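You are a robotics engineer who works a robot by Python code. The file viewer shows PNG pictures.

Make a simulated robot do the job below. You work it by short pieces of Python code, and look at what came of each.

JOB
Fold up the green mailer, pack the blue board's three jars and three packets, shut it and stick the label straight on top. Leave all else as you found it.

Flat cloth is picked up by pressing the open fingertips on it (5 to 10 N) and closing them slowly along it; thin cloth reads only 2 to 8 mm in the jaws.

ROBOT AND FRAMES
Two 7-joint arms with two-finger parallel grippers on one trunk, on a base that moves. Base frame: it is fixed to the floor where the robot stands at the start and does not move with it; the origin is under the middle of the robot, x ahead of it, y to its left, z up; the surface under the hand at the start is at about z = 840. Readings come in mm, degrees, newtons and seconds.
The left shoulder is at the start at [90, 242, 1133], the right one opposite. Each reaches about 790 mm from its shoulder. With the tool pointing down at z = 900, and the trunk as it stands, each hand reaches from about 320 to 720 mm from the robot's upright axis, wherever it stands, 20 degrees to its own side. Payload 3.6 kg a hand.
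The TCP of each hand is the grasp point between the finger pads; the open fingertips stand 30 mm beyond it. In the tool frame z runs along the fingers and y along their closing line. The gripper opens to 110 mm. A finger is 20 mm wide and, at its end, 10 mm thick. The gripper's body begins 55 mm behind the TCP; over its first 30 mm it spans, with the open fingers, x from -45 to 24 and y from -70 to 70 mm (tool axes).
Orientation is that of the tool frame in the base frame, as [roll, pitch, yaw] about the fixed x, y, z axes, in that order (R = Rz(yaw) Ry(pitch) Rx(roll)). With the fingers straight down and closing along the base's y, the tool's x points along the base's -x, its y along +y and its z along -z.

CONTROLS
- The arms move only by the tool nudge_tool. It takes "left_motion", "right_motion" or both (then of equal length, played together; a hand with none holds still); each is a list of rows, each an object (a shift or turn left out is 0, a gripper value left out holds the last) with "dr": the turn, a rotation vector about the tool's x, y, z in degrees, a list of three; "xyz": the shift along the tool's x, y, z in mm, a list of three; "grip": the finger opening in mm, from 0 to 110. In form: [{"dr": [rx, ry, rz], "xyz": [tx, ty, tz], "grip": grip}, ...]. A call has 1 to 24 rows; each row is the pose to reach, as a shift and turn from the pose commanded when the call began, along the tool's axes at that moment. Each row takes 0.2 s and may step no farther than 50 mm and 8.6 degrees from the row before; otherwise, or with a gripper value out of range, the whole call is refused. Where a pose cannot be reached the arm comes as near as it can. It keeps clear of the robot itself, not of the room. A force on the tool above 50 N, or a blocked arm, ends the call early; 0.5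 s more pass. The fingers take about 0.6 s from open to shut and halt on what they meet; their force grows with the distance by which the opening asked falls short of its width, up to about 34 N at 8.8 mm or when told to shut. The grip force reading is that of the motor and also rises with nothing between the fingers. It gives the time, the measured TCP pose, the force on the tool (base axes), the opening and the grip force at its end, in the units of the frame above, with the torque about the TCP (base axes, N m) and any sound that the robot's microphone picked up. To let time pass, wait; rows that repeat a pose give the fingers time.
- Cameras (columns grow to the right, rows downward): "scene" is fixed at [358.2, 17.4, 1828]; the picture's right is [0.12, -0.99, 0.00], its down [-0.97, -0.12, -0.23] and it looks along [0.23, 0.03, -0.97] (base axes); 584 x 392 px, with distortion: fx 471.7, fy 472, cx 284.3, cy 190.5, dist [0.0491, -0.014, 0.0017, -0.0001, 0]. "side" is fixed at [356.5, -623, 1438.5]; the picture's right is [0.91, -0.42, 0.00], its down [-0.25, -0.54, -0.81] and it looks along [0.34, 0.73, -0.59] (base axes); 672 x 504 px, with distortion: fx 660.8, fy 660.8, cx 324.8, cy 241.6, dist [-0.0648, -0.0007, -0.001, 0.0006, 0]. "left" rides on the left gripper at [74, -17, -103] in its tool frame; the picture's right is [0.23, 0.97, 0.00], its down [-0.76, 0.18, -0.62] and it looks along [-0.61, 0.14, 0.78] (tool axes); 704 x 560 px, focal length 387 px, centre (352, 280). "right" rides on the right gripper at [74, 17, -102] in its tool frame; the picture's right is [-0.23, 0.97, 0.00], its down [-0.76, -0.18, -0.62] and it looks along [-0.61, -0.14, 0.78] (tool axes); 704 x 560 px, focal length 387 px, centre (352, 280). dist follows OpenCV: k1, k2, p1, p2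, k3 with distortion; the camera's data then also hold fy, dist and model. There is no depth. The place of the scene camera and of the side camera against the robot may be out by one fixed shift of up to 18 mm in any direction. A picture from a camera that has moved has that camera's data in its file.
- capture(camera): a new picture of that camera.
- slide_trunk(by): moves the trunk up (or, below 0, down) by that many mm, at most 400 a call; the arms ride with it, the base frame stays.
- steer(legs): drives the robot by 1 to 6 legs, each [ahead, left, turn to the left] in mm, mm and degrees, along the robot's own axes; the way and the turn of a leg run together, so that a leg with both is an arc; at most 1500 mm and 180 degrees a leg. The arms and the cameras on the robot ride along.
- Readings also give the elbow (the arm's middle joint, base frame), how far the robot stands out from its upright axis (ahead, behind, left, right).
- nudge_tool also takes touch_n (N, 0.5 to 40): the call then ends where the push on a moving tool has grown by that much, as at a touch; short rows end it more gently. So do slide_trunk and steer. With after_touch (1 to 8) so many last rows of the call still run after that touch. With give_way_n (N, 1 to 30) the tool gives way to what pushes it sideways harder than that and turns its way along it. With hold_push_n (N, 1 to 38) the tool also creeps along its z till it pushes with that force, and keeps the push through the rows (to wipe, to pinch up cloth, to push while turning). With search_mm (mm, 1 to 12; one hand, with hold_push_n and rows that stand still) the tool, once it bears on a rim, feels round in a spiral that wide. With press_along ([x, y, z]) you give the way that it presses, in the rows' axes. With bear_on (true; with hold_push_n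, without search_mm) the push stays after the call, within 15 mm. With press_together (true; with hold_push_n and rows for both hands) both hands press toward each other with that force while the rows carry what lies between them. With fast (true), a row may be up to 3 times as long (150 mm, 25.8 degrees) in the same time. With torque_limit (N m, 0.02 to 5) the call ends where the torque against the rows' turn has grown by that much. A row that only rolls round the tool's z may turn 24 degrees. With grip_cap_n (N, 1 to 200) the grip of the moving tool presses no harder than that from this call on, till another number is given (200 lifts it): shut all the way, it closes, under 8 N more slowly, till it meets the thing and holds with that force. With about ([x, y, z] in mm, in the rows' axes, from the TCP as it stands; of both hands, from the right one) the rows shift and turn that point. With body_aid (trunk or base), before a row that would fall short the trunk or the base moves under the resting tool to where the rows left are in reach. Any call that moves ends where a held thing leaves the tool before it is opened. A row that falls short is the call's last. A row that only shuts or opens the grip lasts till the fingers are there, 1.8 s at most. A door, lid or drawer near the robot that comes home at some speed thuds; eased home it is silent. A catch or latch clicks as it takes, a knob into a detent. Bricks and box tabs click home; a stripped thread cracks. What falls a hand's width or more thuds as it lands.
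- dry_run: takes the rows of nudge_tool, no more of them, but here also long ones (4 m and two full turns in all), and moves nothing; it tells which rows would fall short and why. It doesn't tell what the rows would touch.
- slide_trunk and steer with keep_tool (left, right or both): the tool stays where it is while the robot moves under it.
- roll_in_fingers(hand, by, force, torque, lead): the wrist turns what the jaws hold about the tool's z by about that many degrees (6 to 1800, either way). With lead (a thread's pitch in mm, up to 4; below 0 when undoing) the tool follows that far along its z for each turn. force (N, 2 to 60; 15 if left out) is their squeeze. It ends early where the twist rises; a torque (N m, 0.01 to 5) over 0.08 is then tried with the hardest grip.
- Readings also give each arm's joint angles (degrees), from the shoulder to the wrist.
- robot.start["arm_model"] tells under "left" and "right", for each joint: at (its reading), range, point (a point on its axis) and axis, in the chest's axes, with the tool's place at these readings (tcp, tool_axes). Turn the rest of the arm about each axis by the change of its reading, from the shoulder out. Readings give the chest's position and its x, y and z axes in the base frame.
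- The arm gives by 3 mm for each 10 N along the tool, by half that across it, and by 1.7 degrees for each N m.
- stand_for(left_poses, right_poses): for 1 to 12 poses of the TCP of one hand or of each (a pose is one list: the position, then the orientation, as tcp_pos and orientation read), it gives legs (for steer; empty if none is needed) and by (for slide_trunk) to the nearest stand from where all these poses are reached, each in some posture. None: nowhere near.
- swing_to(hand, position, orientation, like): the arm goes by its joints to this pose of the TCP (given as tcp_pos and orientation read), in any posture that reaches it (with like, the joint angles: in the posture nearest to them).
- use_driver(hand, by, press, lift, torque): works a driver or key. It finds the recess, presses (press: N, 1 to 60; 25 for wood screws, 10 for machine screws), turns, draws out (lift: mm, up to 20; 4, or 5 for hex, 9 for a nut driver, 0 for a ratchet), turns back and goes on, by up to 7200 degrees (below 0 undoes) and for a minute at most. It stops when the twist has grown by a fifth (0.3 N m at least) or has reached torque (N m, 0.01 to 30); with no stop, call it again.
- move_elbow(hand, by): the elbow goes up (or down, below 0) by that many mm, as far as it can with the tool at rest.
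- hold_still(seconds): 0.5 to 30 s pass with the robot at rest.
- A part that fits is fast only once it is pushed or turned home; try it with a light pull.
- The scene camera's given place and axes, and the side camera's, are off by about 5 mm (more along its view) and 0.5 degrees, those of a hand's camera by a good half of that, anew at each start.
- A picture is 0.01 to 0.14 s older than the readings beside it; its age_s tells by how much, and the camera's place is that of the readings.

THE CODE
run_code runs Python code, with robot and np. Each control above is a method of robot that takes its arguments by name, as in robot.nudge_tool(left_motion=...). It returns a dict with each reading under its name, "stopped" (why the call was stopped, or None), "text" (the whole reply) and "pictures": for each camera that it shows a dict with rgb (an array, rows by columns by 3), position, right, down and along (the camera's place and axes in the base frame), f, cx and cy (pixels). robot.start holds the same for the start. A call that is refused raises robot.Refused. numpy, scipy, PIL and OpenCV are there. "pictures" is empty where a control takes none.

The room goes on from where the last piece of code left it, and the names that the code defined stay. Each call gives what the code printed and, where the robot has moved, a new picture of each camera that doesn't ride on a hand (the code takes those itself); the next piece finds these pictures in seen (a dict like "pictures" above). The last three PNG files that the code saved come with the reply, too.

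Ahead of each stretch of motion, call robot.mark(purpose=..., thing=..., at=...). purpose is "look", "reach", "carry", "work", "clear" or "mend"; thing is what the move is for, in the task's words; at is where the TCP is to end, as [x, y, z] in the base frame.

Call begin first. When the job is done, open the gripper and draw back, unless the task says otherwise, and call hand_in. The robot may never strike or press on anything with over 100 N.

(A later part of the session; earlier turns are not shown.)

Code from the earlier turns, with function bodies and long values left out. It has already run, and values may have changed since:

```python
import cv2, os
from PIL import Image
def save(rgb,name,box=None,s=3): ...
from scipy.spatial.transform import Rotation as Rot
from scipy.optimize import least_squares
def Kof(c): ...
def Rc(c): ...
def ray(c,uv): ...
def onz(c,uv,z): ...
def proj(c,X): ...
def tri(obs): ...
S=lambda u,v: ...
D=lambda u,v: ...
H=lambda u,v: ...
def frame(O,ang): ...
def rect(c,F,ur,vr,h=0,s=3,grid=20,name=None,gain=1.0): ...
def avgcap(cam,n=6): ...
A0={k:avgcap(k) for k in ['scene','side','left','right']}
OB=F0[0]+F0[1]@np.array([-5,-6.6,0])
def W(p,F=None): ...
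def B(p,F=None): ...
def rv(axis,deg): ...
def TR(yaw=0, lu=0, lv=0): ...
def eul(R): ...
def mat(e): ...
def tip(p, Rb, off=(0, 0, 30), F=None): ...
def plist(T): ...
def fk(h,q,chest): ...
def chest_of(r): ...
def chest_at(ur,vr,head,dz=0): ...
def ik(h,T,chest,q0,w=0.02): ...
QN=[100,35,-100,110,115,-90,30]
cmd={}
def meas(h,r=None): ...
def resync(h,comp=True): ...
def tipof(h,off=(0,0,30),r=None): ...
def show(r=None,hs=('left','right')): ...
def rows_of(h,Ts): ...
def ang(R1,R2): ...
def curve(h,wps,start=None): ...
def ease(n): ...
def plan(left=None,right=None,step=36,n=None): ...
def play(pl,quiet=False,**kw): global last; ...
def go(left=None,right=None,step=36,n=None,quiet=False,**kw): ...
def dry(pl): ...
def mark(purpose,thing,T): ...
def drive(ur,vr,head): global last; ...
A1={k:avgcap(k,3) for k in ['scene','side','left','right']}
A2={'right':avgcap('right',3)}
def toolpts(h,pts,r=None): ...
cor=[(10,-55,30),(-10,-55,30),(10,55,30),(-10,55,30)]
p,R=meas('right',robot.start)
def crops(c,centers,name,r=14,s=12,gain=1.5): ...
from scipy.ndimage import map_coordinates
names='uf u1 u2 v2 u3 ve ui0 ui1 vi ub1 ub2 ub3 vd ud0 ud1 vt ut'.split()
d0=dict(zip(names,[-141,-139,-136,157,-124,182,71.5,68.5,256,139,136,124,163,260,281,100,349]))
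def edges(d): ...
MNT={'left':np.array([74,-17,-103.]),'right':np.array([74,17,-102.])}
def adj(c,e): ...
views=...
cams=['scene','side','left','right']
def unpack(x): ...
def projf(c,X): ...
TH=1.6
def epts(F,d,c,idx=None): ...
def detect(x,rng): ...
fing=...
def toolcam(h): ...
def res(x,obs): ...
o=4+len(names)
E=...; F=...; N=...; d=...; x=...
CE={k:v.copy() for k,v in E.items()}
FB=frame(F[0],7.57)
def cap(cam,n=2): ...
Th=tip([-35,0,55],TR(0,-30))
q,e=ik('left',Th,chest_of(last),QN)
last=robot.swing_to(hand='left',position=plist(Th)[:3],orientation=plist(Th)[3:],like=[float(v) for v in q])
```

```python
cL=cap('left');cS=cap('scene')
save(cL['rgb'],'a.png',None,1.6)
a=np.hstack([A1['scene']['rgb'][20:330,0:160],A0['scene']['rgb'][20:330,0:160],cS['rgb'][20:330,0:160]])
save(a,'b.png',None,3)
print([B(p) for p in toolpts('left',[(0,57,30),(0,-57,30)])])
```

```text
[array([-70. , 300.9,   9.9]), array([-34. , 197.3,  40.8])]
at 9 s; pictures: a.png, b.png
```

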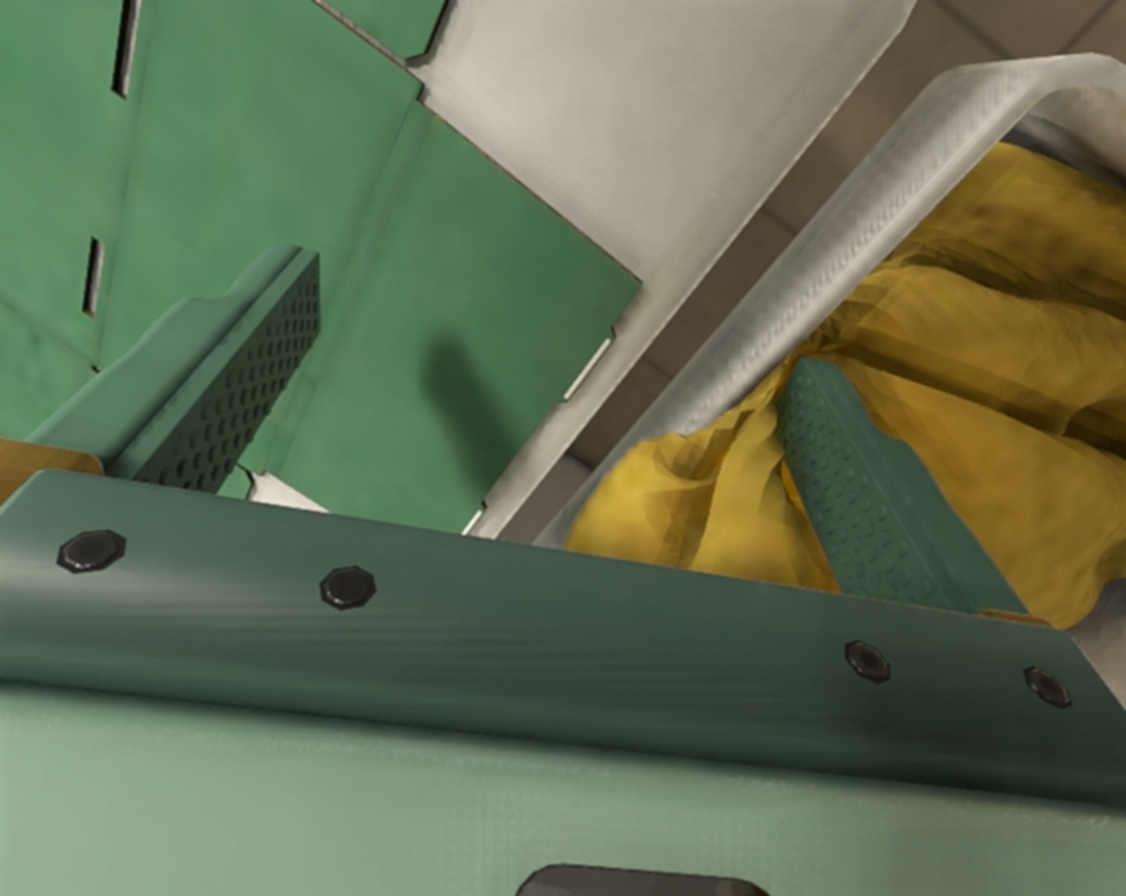

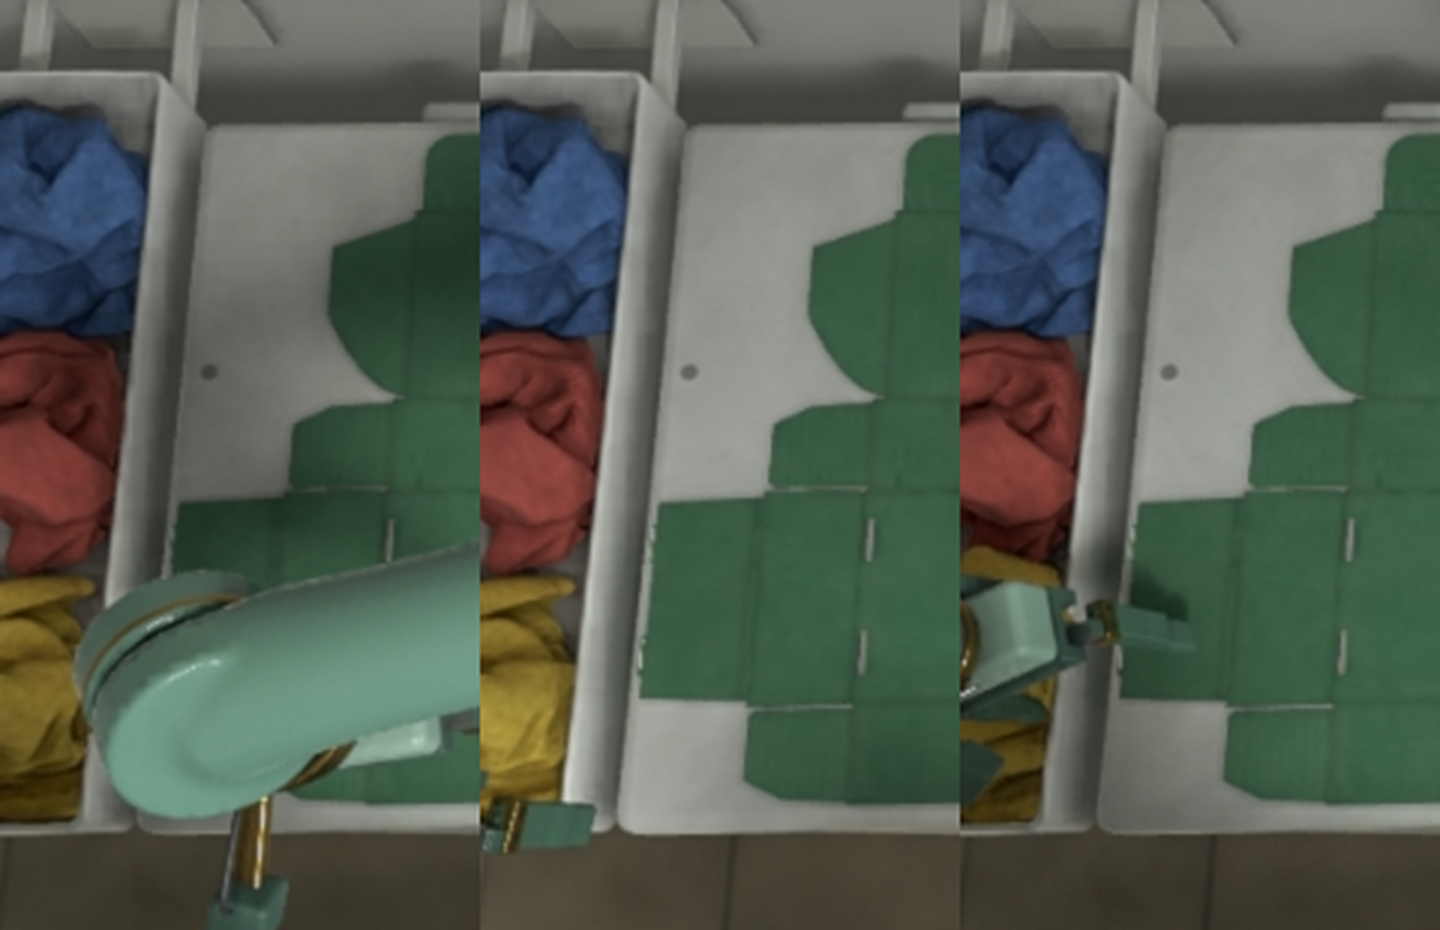

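```python
resync('left',False)
p,R=cmd['left']
T1=(p-R[:,2]*25+FB[1]@np.array([0,3,0]),R);T2=(p-R[:,2]*120+FB[1]@np.array([0,3,0]),R)
mark('mend','left hand out of the laundry basket',T2)
go(left=[T1,T2],step=20,touch_n=15)
cL=cap('left');save(cL['rgb'],'a.png',None,1.6)
```

```text
t 14.6 stopped: None
   left tip [-56.8 284.3 139.9] z [0.01, -0.3, -0.95] F [-0.3  0.9  1. ] w 110.1 gf 0.1 q [94, 65, -67, 116, 144, -114, 102] dcmd [-3.8 -1.3 -0.7]
   right tip [ 225.5 -123.2   39.8] z [-0.05, 0.0, -1.0] F [-0.6 -0.  -0.2] w 110.1 gf 0.1 q [95, 13, -75, 38, 117, -117, -19] dcmd [ 0.4 -0.6  0.1]
   >> left joints allow a turn about the tool's z of: [310.0, -80.0] | stops so far: 1, the hardest at 76 N
at 15 s; pictures: scene, side, a.png
```

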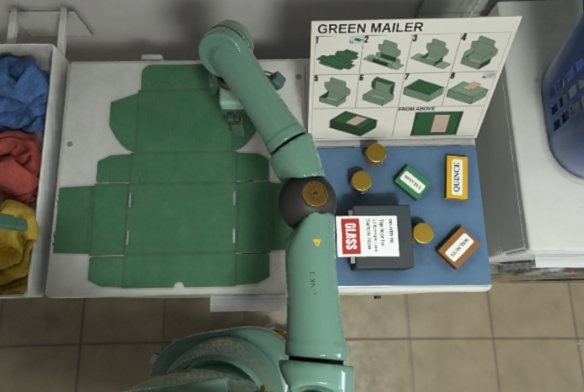

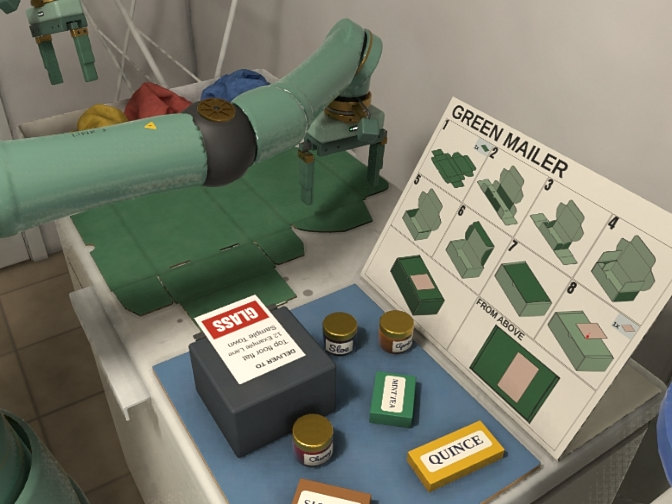

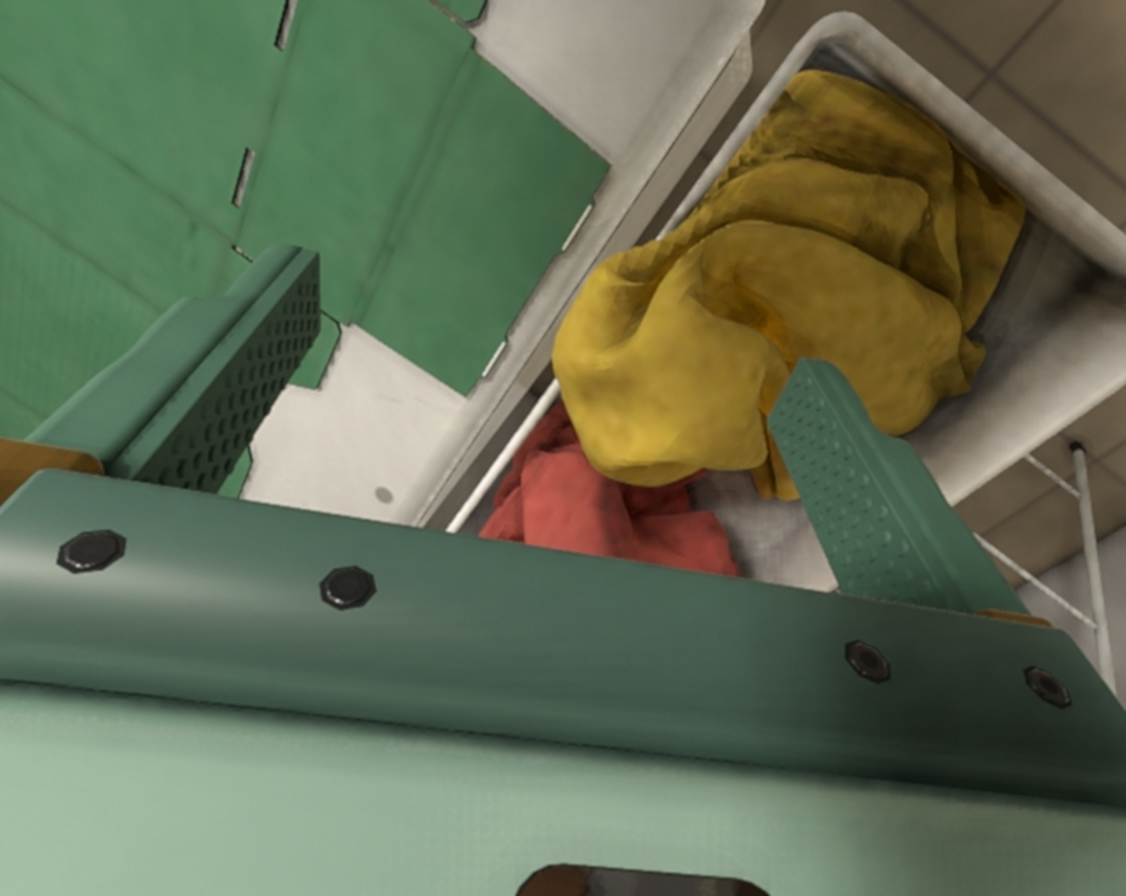

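```python
cS=cap('scene',4);cD=cap('side',4);A3={'left':cL,'scene':cS,'side':cD}
a=[rect(adj(c,CE['left']) if i<2 else c,FB,(-200,120),(230,560),h=0,s=1.6) for i,c in enumerate([A0['left'],A1['left'],cL])]
save(np.hstack(a),'a.png',None,1)
save(A1['left']['rgb'],'b.png',None,1.6)
save(np.vstack([A1['side']['rgb'][50:180,0:300],cD['rgb'][50:180,0:300]]),'c.png',None,4)
```

```text
at 15 s; pictures: a.png, b.png, c.png
```

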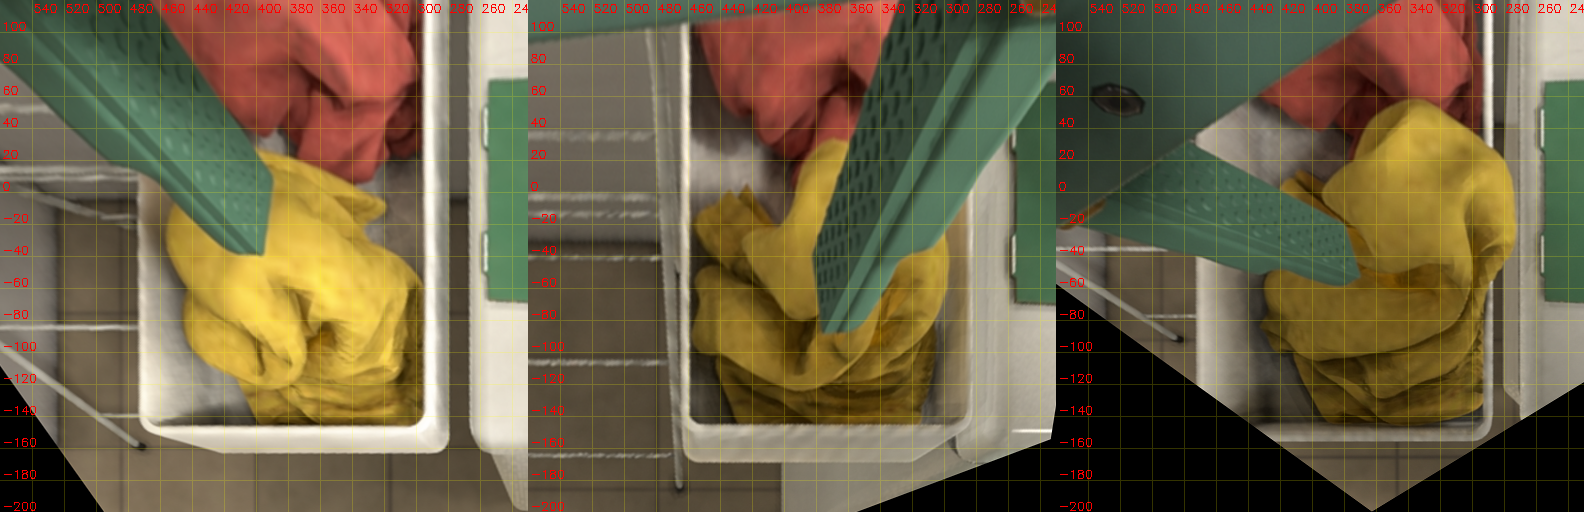

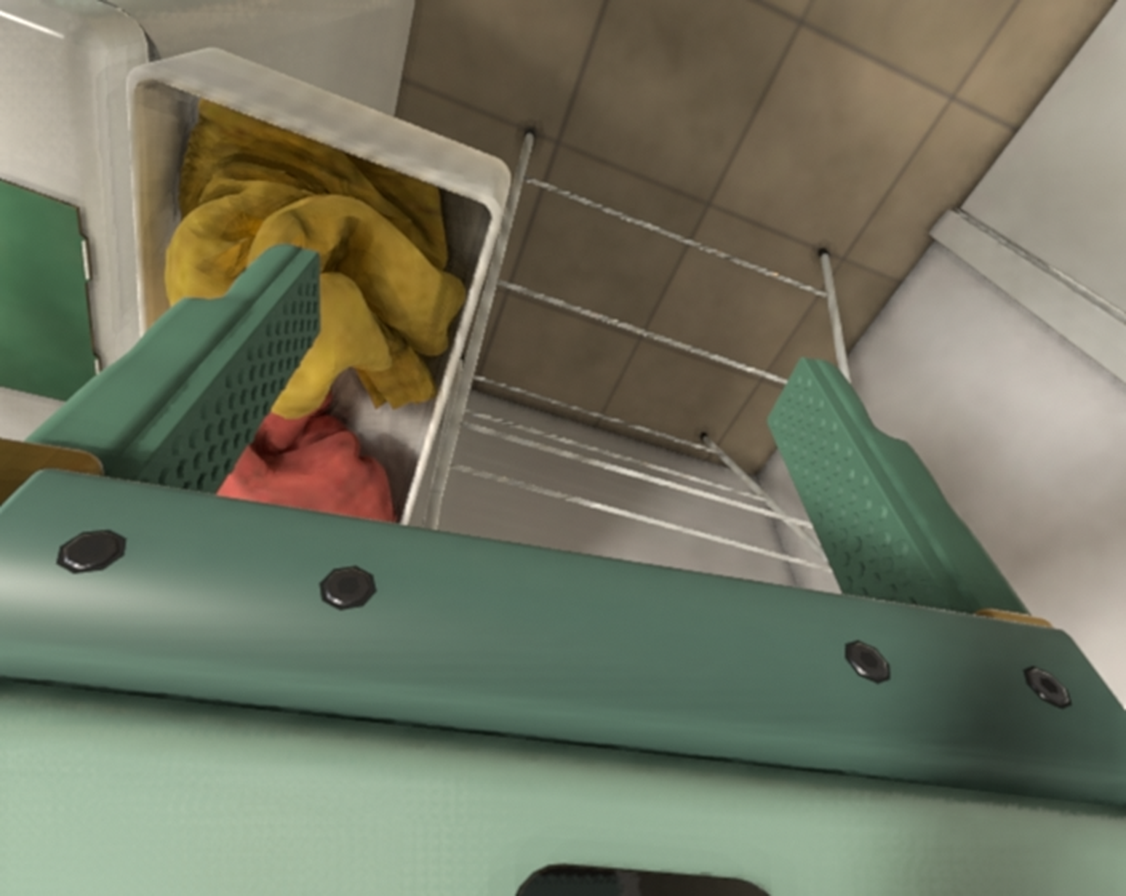

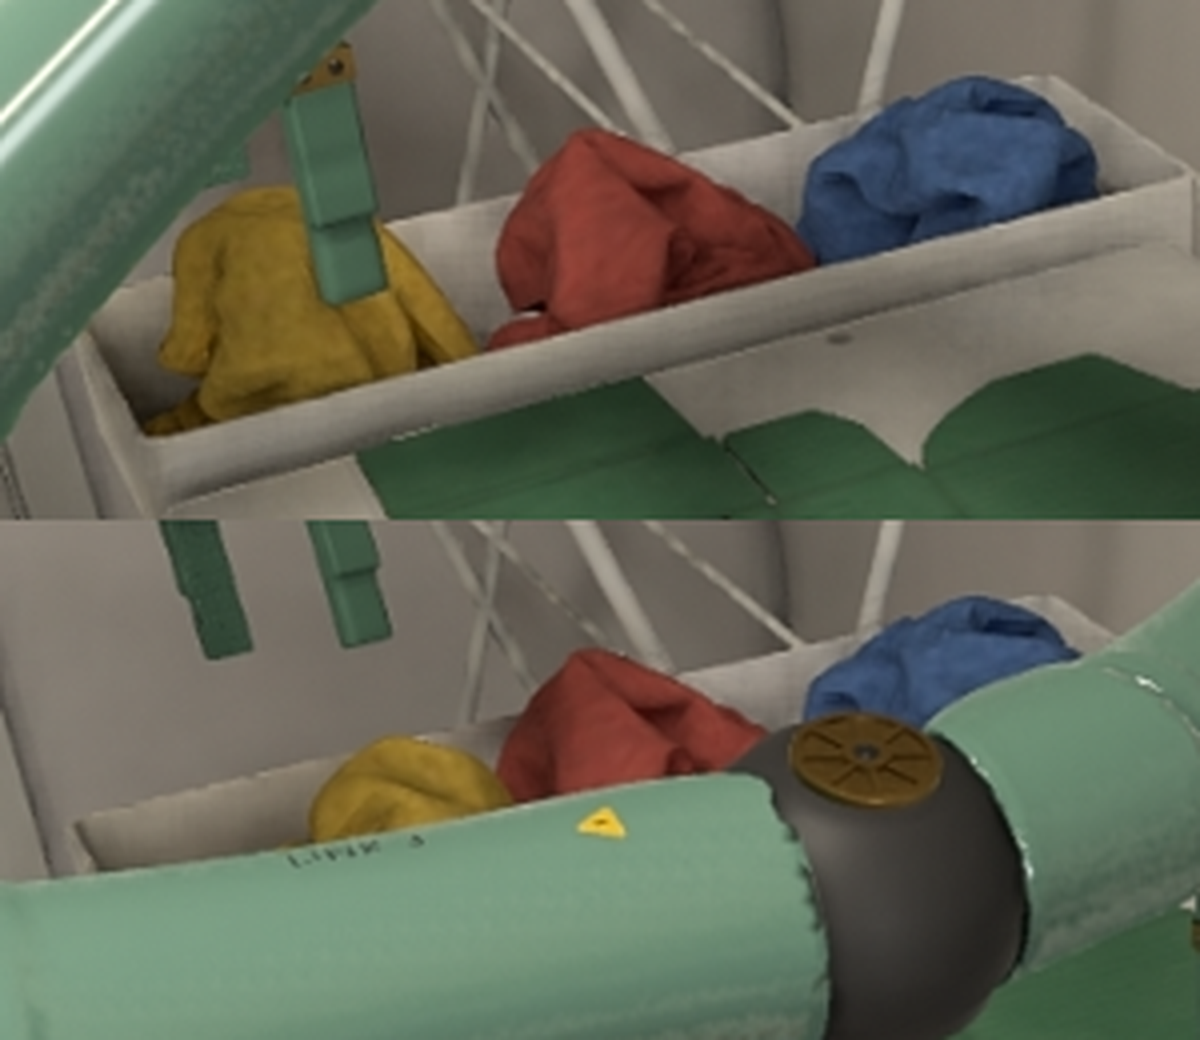

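```python
l0=adj(A0['left'],CE['left']);l1=adj(A1['left'],CE['left']);sd0=adj(A0['side'],CE['side']);sd1=adj(A1['side'],CE['side']);sc0=adj(A0['scene'],CE['scene'])
X,e=tri([(l0,(843/2,200/2)),(l1,(132/1.6,76/1.6)),(cL,(838/1.6,28/1.6)),(sd1,(148/4,50+442/4))]);print('rim corner',B(X),e)
def ymask(c):
    im=c['rgb'].astype(float);return (im[...,0]>1.9*im[...,2])&(im[...,1]>0.68*im[...,0])&(im[...,0]>45)&(im[...,1]<im[...,0])
def hull(cs):
    g=np.stack(np.meshgrid(np.arange(-150,80,4),np.arange(270,480,4),np.arange(30,130,4),indexing='ij'),-1).reshape(-1,3);X=g@FB[1].T+FB[0];ok=np.ones(len(g),bool)
    for c in cs:
        im=c['rgb'].astype(float);m=ymask(c)|((im[...,1]>1.12*im[...,0]));p=projf(c,X).astype(int)
        ins=(p[:,0]>=0)&(p[:,0]<m.shape[1])&(p[:,1]>=0)&(p[:,1]<m.shape[0]);k=np.ones(len(g),bool);k[ins]=m[p[ins,1],p[ins,0]];ok&=k
    g=g[ok]
    for h in range(30,130,12):
        s=g[g[:,2]==h]
        if len(s): print('  h',h,'mean',s.mean(0)[:2],'u',s[:,0].min(),s[:,0].max(),'v',s[:,1].min(),s[:,1].max(),len(s))
print('before');hull([l0,l1,sd1,sc0]);print('after');hull([cL,cD,cS])
```

```text
rim corner [-147.6  292.8   13.6] [2.1, 0.5, 2.2, 0.6]
before
  h 30 mean [-63.9 368.7] u -130 2 v 310 438 698
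  h 42 mean [-64.5 366.8] u -150 -6 v 310 426 585
  h 54 mean [-69.3 364.7] u -150 -14 v 286 418 501
  h 66 mean [-77.4 362.1] u -150 -18 v 286 410 474
  h 78 mean [-84.6 353. ] u -150 -14 v 282 398 397
  h 90 mean [-89.6 348.2] u -150 10 v 278 478 339
  h 102 mean [-87.4 351.8] u -150 10 v 278 478 333
  h 114 mean [-83.7 354.8] u -150 14 v 274 478 369
  h 126 mean [-72.3 360.3] u -150 34 v 274 478 558
after
  h 30 mean [-42.7 331.2] u -142 34 v 278 430 722
  h 42 mean [-33.3 322.7] u -130 30 v 278 398 494
  h 54 mean [-24.5 318.1] u -146 22 v 274 370 346
  h 66 mean [-25.5 317.6] u -146 26 v 270 478 228
  h 78 mean [-17. 354.] u -58 22 v 278 478 152
  h 90 mean [ -8.4 429.9] u -58 22 v 278 478 141
  h 102 mean [-13.2 433.9] u -66 22 v 382 478 196
  h 114 mean [-21.  424.9] u -78 26 v 358 478 279
  h 126 mean [-29.  411.6] u -82 22 v 314 478 357
at 15 s; pictures: none, as the robot has not moved
```

```python
resync('left',False)
Rb=TR(-25)
wp=[(*tip([24,266,85],Rb),25),(*tip([27,264,42],Rb),25),(*tip([15,278,33],Rb),25),(*tip([-38,342,33],Rb),25),(*tip([-34,336,60],Rb),25),(*tip([-34,290,125],TR(-20,-5)),50)]
mark('mend','yellow cloth',wp[3])
pl=plan(left=wp,step=20);dry(pl);play(pl)
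cL=cap('left');cS=cap('scene',4);cD=cap('side',4)
save(cL['rgb'],'a.png',None,1.6)
save(np.vstack([A1['side']['rgb'][50:180,0:300],cD['rgb'][50:180,0:300]]),'c.png',None,4)
hull([cL,cD,cS])
```

```text
DRY: every row is in reach
t 21.3 stopped: None
   left tip [-34.5 291.2 125.3] z [0.09, -0.0, -1.0] F [-0.3  0.   0.5] w 50.4 gf 0.0 q [93, 56, -67, 119, 137, -130, 80] dcmd [-0.5  1.3  0.3]
   right tip [ 225.5 -123.2   39.8] z [-0.05, -0.0, -1.0] F [ 0.3  0.1 -0.1] w 110.1 gf 0.1 q [95, 13, -75, 39, 117, -118, -19] dcmd [ 0.4 -0.6  0.1]
   >> left joints allow a turn about the tool's z of: [270.0, -100.0] | stops so far: 1, the hardest at 76 N
  h 30 mean [-64.1 347.3] u -150 10 v 286 414 736
  h 42 mean [-62.4 342.3] u -146 2 v 282 410 581
  h 54 mean [-64.4 333.6] u -146 -2 v 274 478 404
  h 66 mean [-56.9 338.7] u -146 14 v 270 478 237
  h 78 mean [-44.4 359.9] u -102 14 v 270 478 141
  h 90 mean [-20.7 412.3] u -86 14 v 270 478 103
  h 102 mean [-19.1 420.8] u -82 14 v 270 478 124
  h 114 mean [-11.2 449.1] u -42 14 v 330 478 120
  h 126 mean [-15.6 421.2] u -54 14 v 270 478 142
at 21 s; pictures: scene, side, a.png, c.png
```

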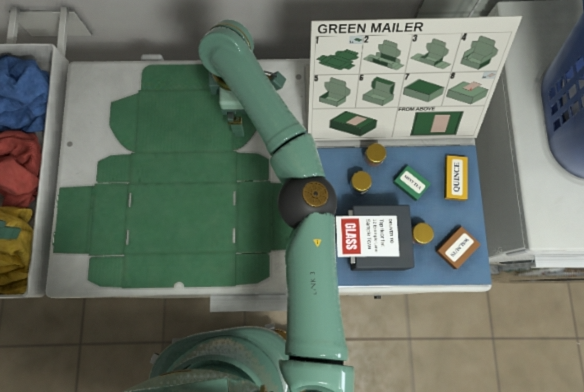

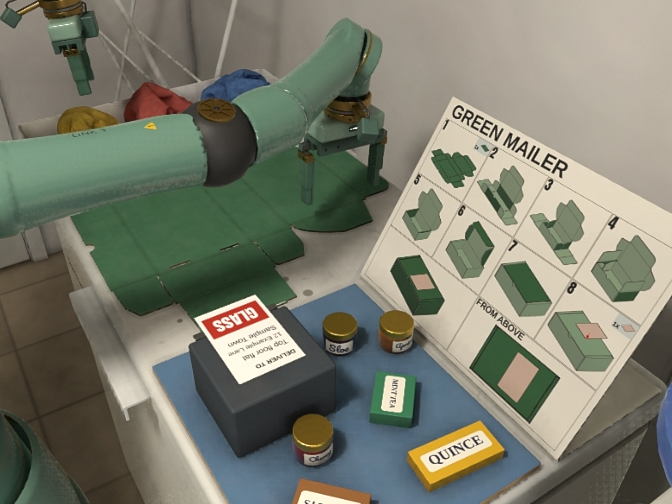

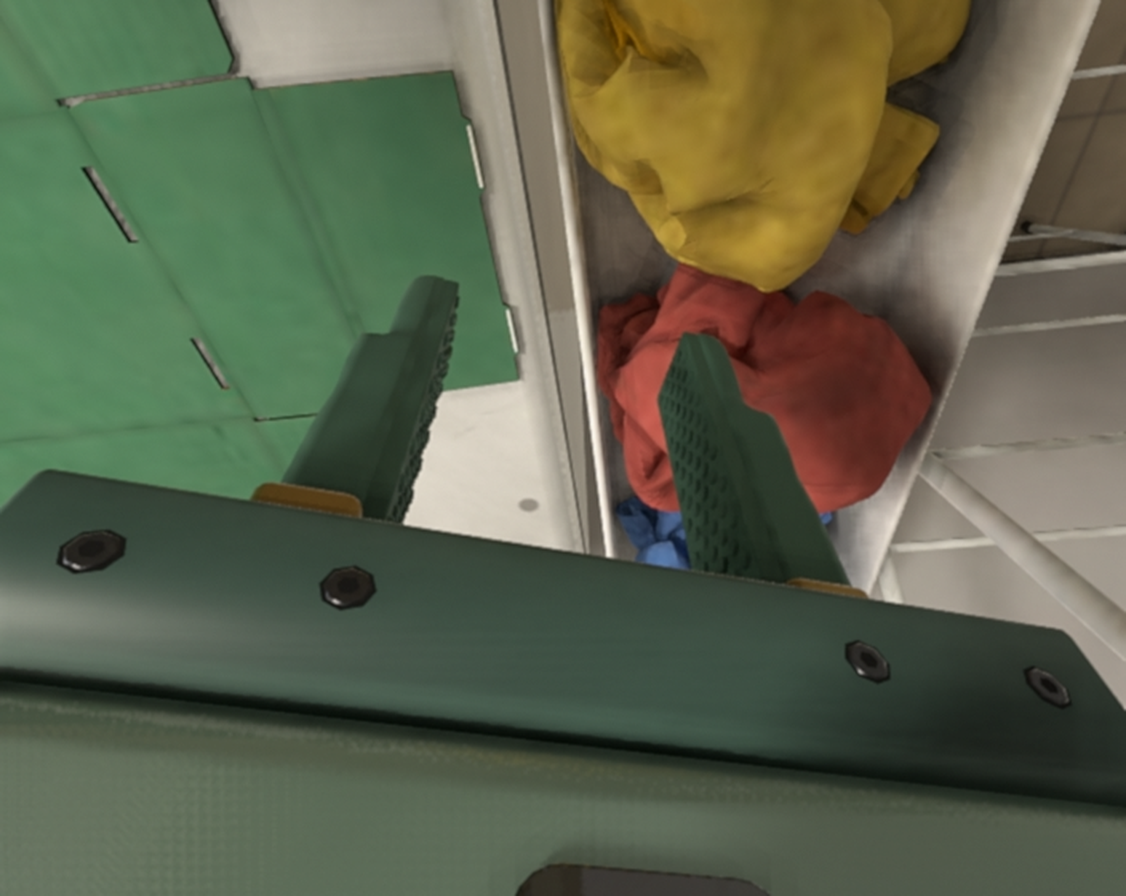

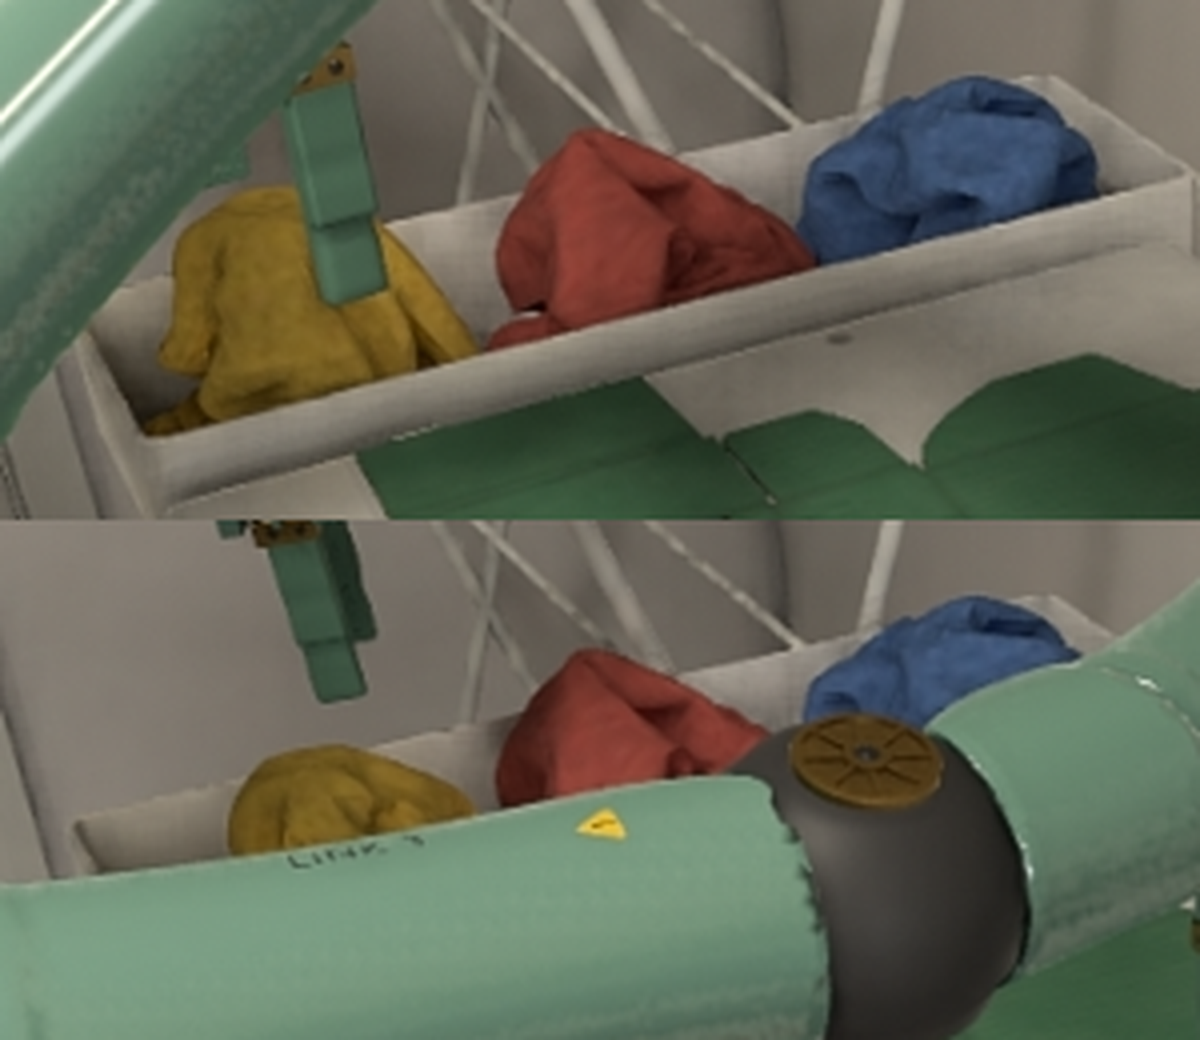

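```python
def press(h,N,down=(0,0,-1),nrows=3,bear=True,quiet=False):
    R=cmd[h][1];a=R.T@(FB[1]@np.array(down,float))
    kw=dict(hold_push_n=N,press_along=[float(v) for v in a])
    if bear: kw['bear_on']=True
    return play({h:[(cmd[h][0],cmd[h][1])]*nrows},quiet,**kw)
Rb=TR(0,-30);OFFL=(10,0,30)
wp=[(*tip([-38,90,60],TR(-6,-24),OFFL),90),(*tip([-40,0,7],Rb,OFFL),100)]
mark('reach','green mailer (hold the base down)',tip([-40,0,1.6],Rb,OFFL))
pl=plan(left=wp,step=40);dry(pl);play(pl)
press('left',14)
print(tipof('left',OFFL))
cL=cap('left');save(cL['rgb'],'a.png',None,1.6)
```

```text
DRY: every row is in reach
t 24.3 stopped: None
   left tip [-32.4   0.5  13. ] z [0.5, -0.0, -0.87] F [-1.3  0.5 -0.2] w 99.2 gf 0.0 q [84, 9, -91, 120, 88, -126, 143] dcmd [-0.9  0.6  1. ]
   right tip [ 225.6 -123.3   39.7] z [-0.05, -0.0, -1.0] F [ 0.6  0.3 -0.4] w 110.1 gf 0.1 q [95, 13, -75, 39, 117, -118, -19] dcmd [ 0.5 -0.7  0. ]
   >> left joints allow a turn about the tool's z of: [310.0, -30.0] | stops so far: 1, the hardest at 76 N
t 25.2 stopped: None
   left tip [-32.1   1.2   4.5] z [0.5, -0.0, -0.86] F [-0.6  1.3 17.1] w 99.0 gf 0.1 q [83, 9, -92, 119, 86, -125, 142] dcmd [-1.2  0.2  4.5]
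   right tip [ 225.  -124.1   39.6] z [-0.05, 0.0, -1.0] F [ 0.6 -0.1 -0.7] w 110.1 gf 0.0 q [95, 13, -75, 38, 117, -117, -19] dcmd [-0.2 -1.5 -0.1]
   >> left joints allow a turn about the tool's z of: [310.0, -30.0] | stops so far: 1, the hardest at 76 N
[-40.8   1.2  -0.5]
at 25 s; pictures: scene, side, a.png
```

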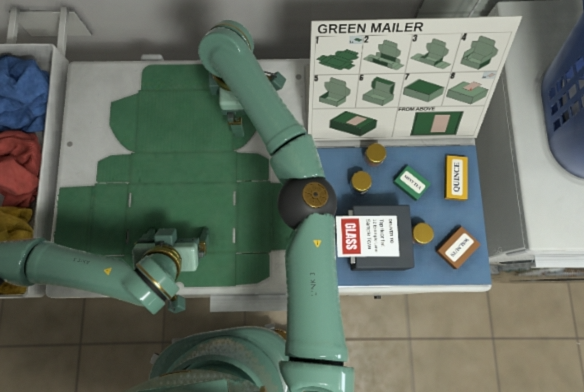

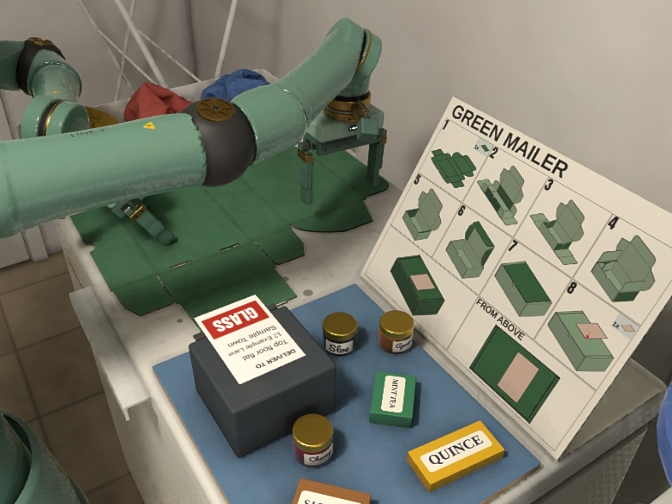

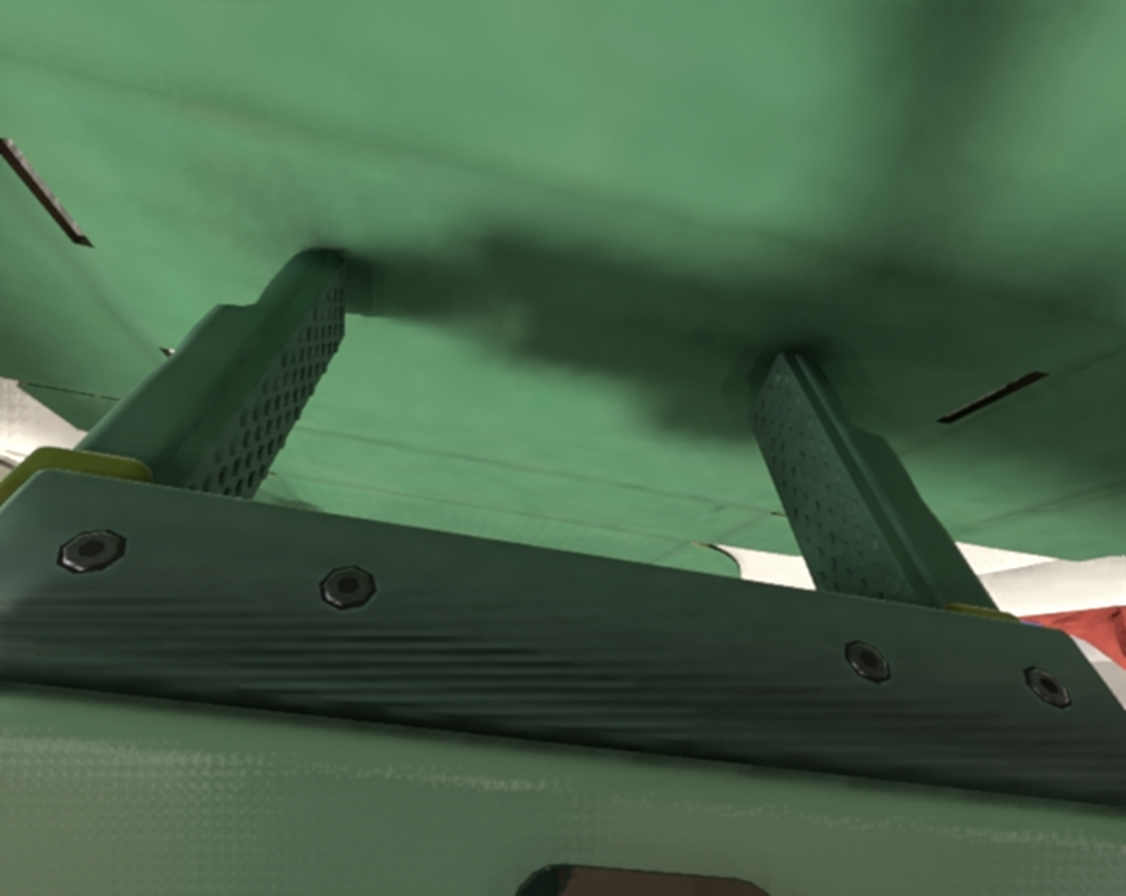

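```python
PADF=(0,-56,30)
def line(h,d,n,g=None):
    p,R=cmd[h];d=FB[1]@np.array(d,float);return [(p+d*(i+1)/n,R,g) for i in range(n)]
def force(h): return FB[1].T@np.array(last[h+'_contact_force'])
Rb=TR(90,1.6)
mark('reach','lid and back wall of the mailer',tip([278,-121,0],Rb,PADF))
go(right=[tip([283.5,-121,3],Rb,PADF)],step=14,quiet=True);print(tipof('right',PADF))
play({'right':line('right',[0,0,-7],14)},touch_n=2);print(tipof('right',PADF))
c=cap('right');save(c['rgb'],'a.png',(120,150,400,360),4)
```

```text
[ 282.7 -121.5    3. ]
t 30.4 stopped: stopped in row 14 (right hand): the force on the tool changed by as much as was asked; the commanded pose now lies on the row's line, as far along as the tool got
   left tip [-32.1   1.1   4.5] z [0.5, -0.0, -0.86] F [-1.5  0.5 13.8] w 99.0 gf 0.0 q [83, 9, -92, 119, 86, -125, 142] dcmd [-1.2  0.1  4.5]
   right tip [ 227.1 -120.8   -0.2] z [-0.03, 0.0, -1.0] F [-0.3  0.  -0.2] w 110.1 gf 0.0 q [91, 12, -75, 36, 111, -111, -24] dcmd [0. 0. 0.]
   >> right joints allow a turn about the tool's z of: [200.0, -150.0] | stops so far: 1, the hardest at 76 N | stopped in row 14 (right hand): the force on the tool changed by as much as was asked; the commanded pose now lies on the row's line, as far along as the tool got
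[ 283.1 -120.9   -2. ]
at 30 s; pictures: scene, side, a.png
```

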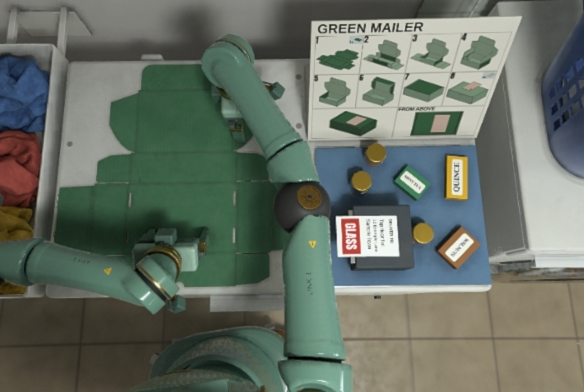

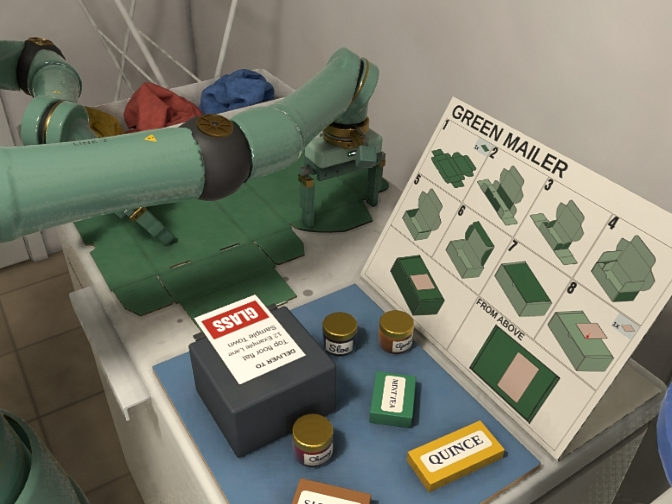

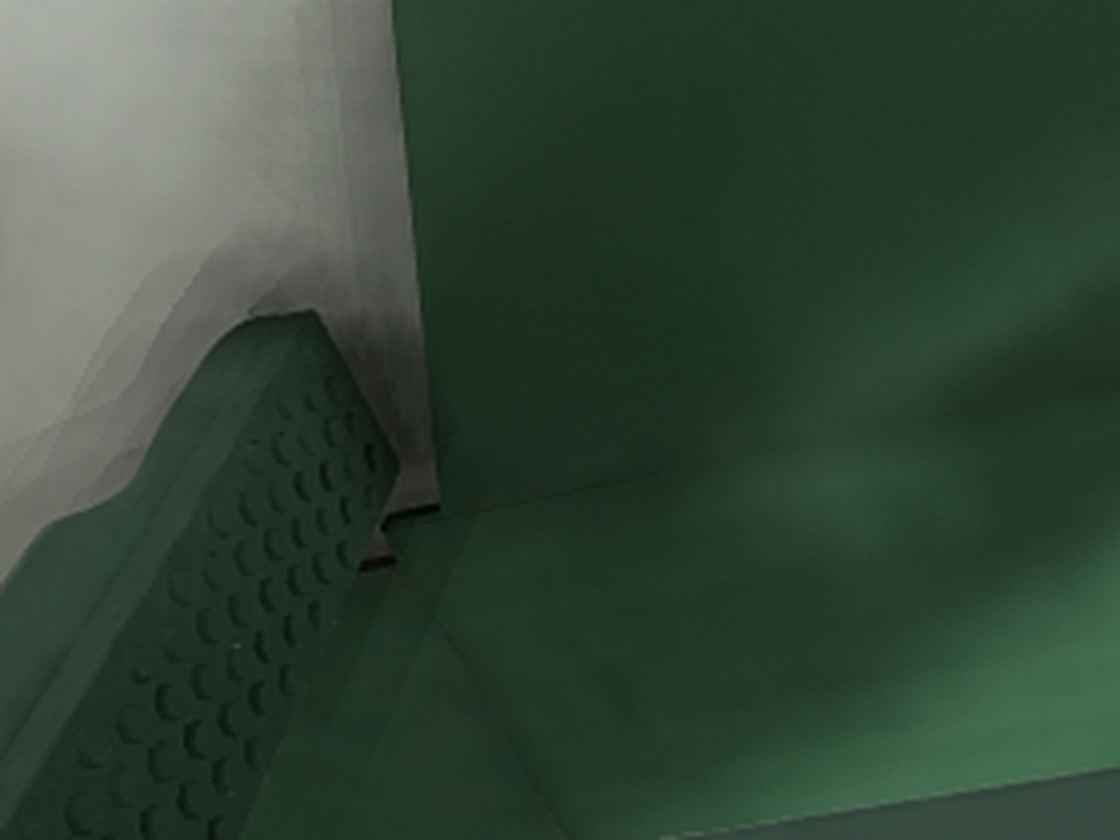

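```python
play({'right':line('right',[-9,0,-0.2],18)},touch_n=2.5);print(tipof('right',PADF))
c=cap('right');save(c['rgb'],'a.png',(120,150,400,360),4)
```

```text
t 32.8 stopped: stopped in row 10 (right hand): the force on the tool changed by as much as was asked; the commanded pose now lies on the row's line, as far along as the tool got
   left tip [-32.    1.    4.5] z [0.5, -0.0, -0.86] F [-2.2  0.9 12.8] w 99.0 gf 0.0 q [83, 9, -92, 119, 86, -125, 142] dcmd [-1.1  0.1  4.5]
   right tip [ 223.6 -120.8   -1.1] z [-0.03, 0.0, -1.0] F [ 0.3  0.2 -0.3] w 110.1 gf 0.1 q [91, 13, -75, 39, 111, -111, -22] dcmd [0. 0. 0.]
   >> right joints allow a turn about the tool's z of: [200.0, -150.0] | stops so far: 1, the hardest at 76 N | stopped in row 10 (right hand): the force on the tool changed by as much as was asked; the commanded pose now lies on the row's line, as far along as the tool got
[ 279.6 -120.9   -2.9]
at 33 s; pictures: scene, side, a.png
```

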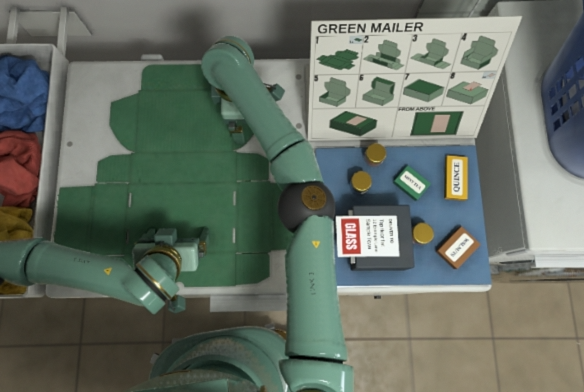

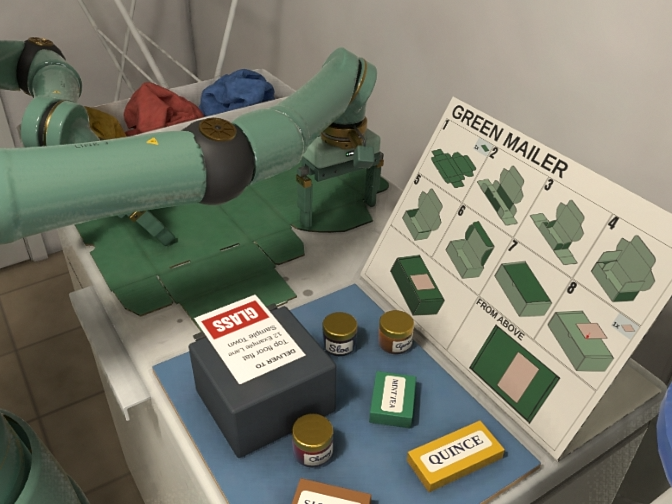

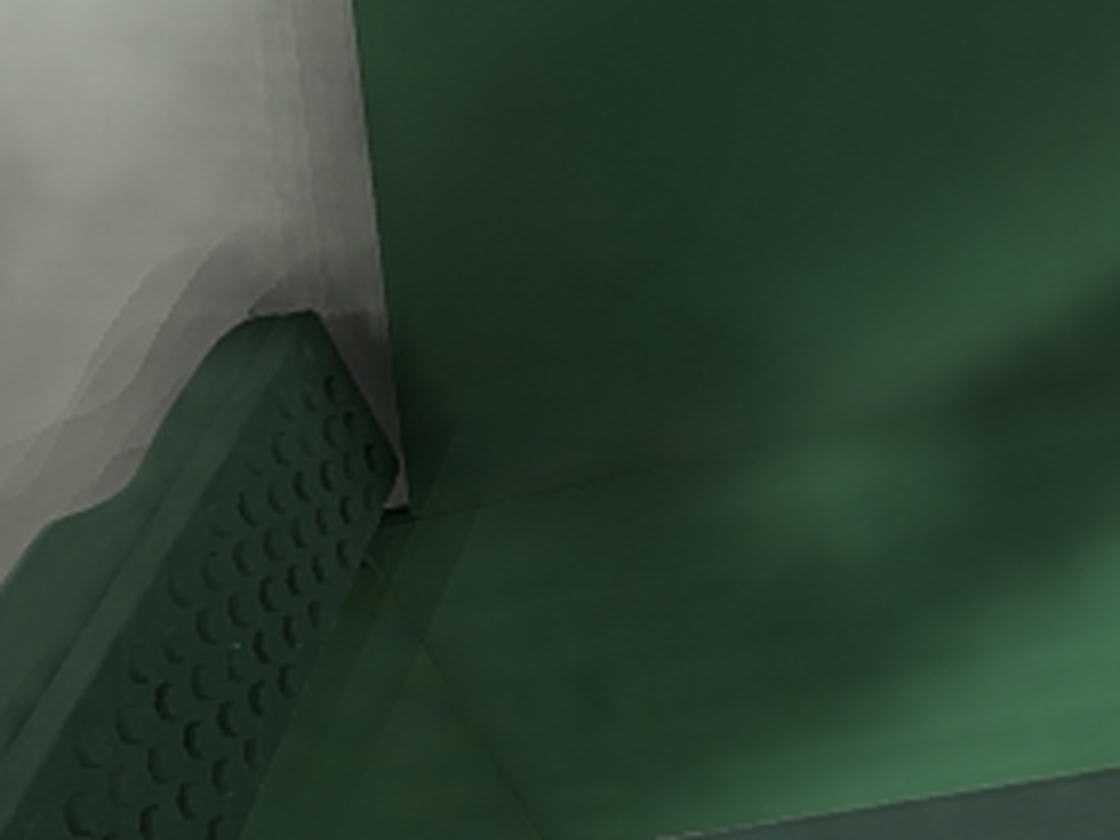

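```python
P0=cmd['right'];RL=205
def lidpose(th,pre):
    t=np.radians(th);d=np.array([(RL-pre)*np.cos(t)-RL,0,(RL-pre)*np.sin(t)]);return (P0[0]+FB[1]@d,P0[1])
mark('work','lid and back wall of the mailer',lidpose(105,10))
play({'right':[lidpose(0,0.9),lidpose(0,1.7),lidpose(0.3,1.8),lidpose(1,1.9),lidpose(2.2,2),lidpose(4,2),lidpose(6,2),lidpose(8,2),lidpose(9,2)]})
c=cap('right');save(c['rgb'],'a.png',None,1.8)
```

```text
t 35.5 stopped: None
   left tip [-32.4   0.9   4.5] z [0.51, -0.01, -0.86] F [-0.9  1.1 13.6] w 99.0 gf 0.1 q [83, 9, -92, 119, 86, -126, 142] dcmd [-1.7  0.1  4.4]
   right tip [ 220.1 -121.3   30.1] z [-0.03, 0.0, -1.0] F [ 0.2  0.4 -0.4] w 110.1 gf 0.0 q [93, 15, -75, 44, 115, -116, -17] dcmd [ 1.  -0.4 -0.6]
   >> right joints allow a turn about the tool's z of: [200.0, -160.0] | stops so far: 1, the hardest at 76 N
at 36 s; pictures: scene, side, a.png
```

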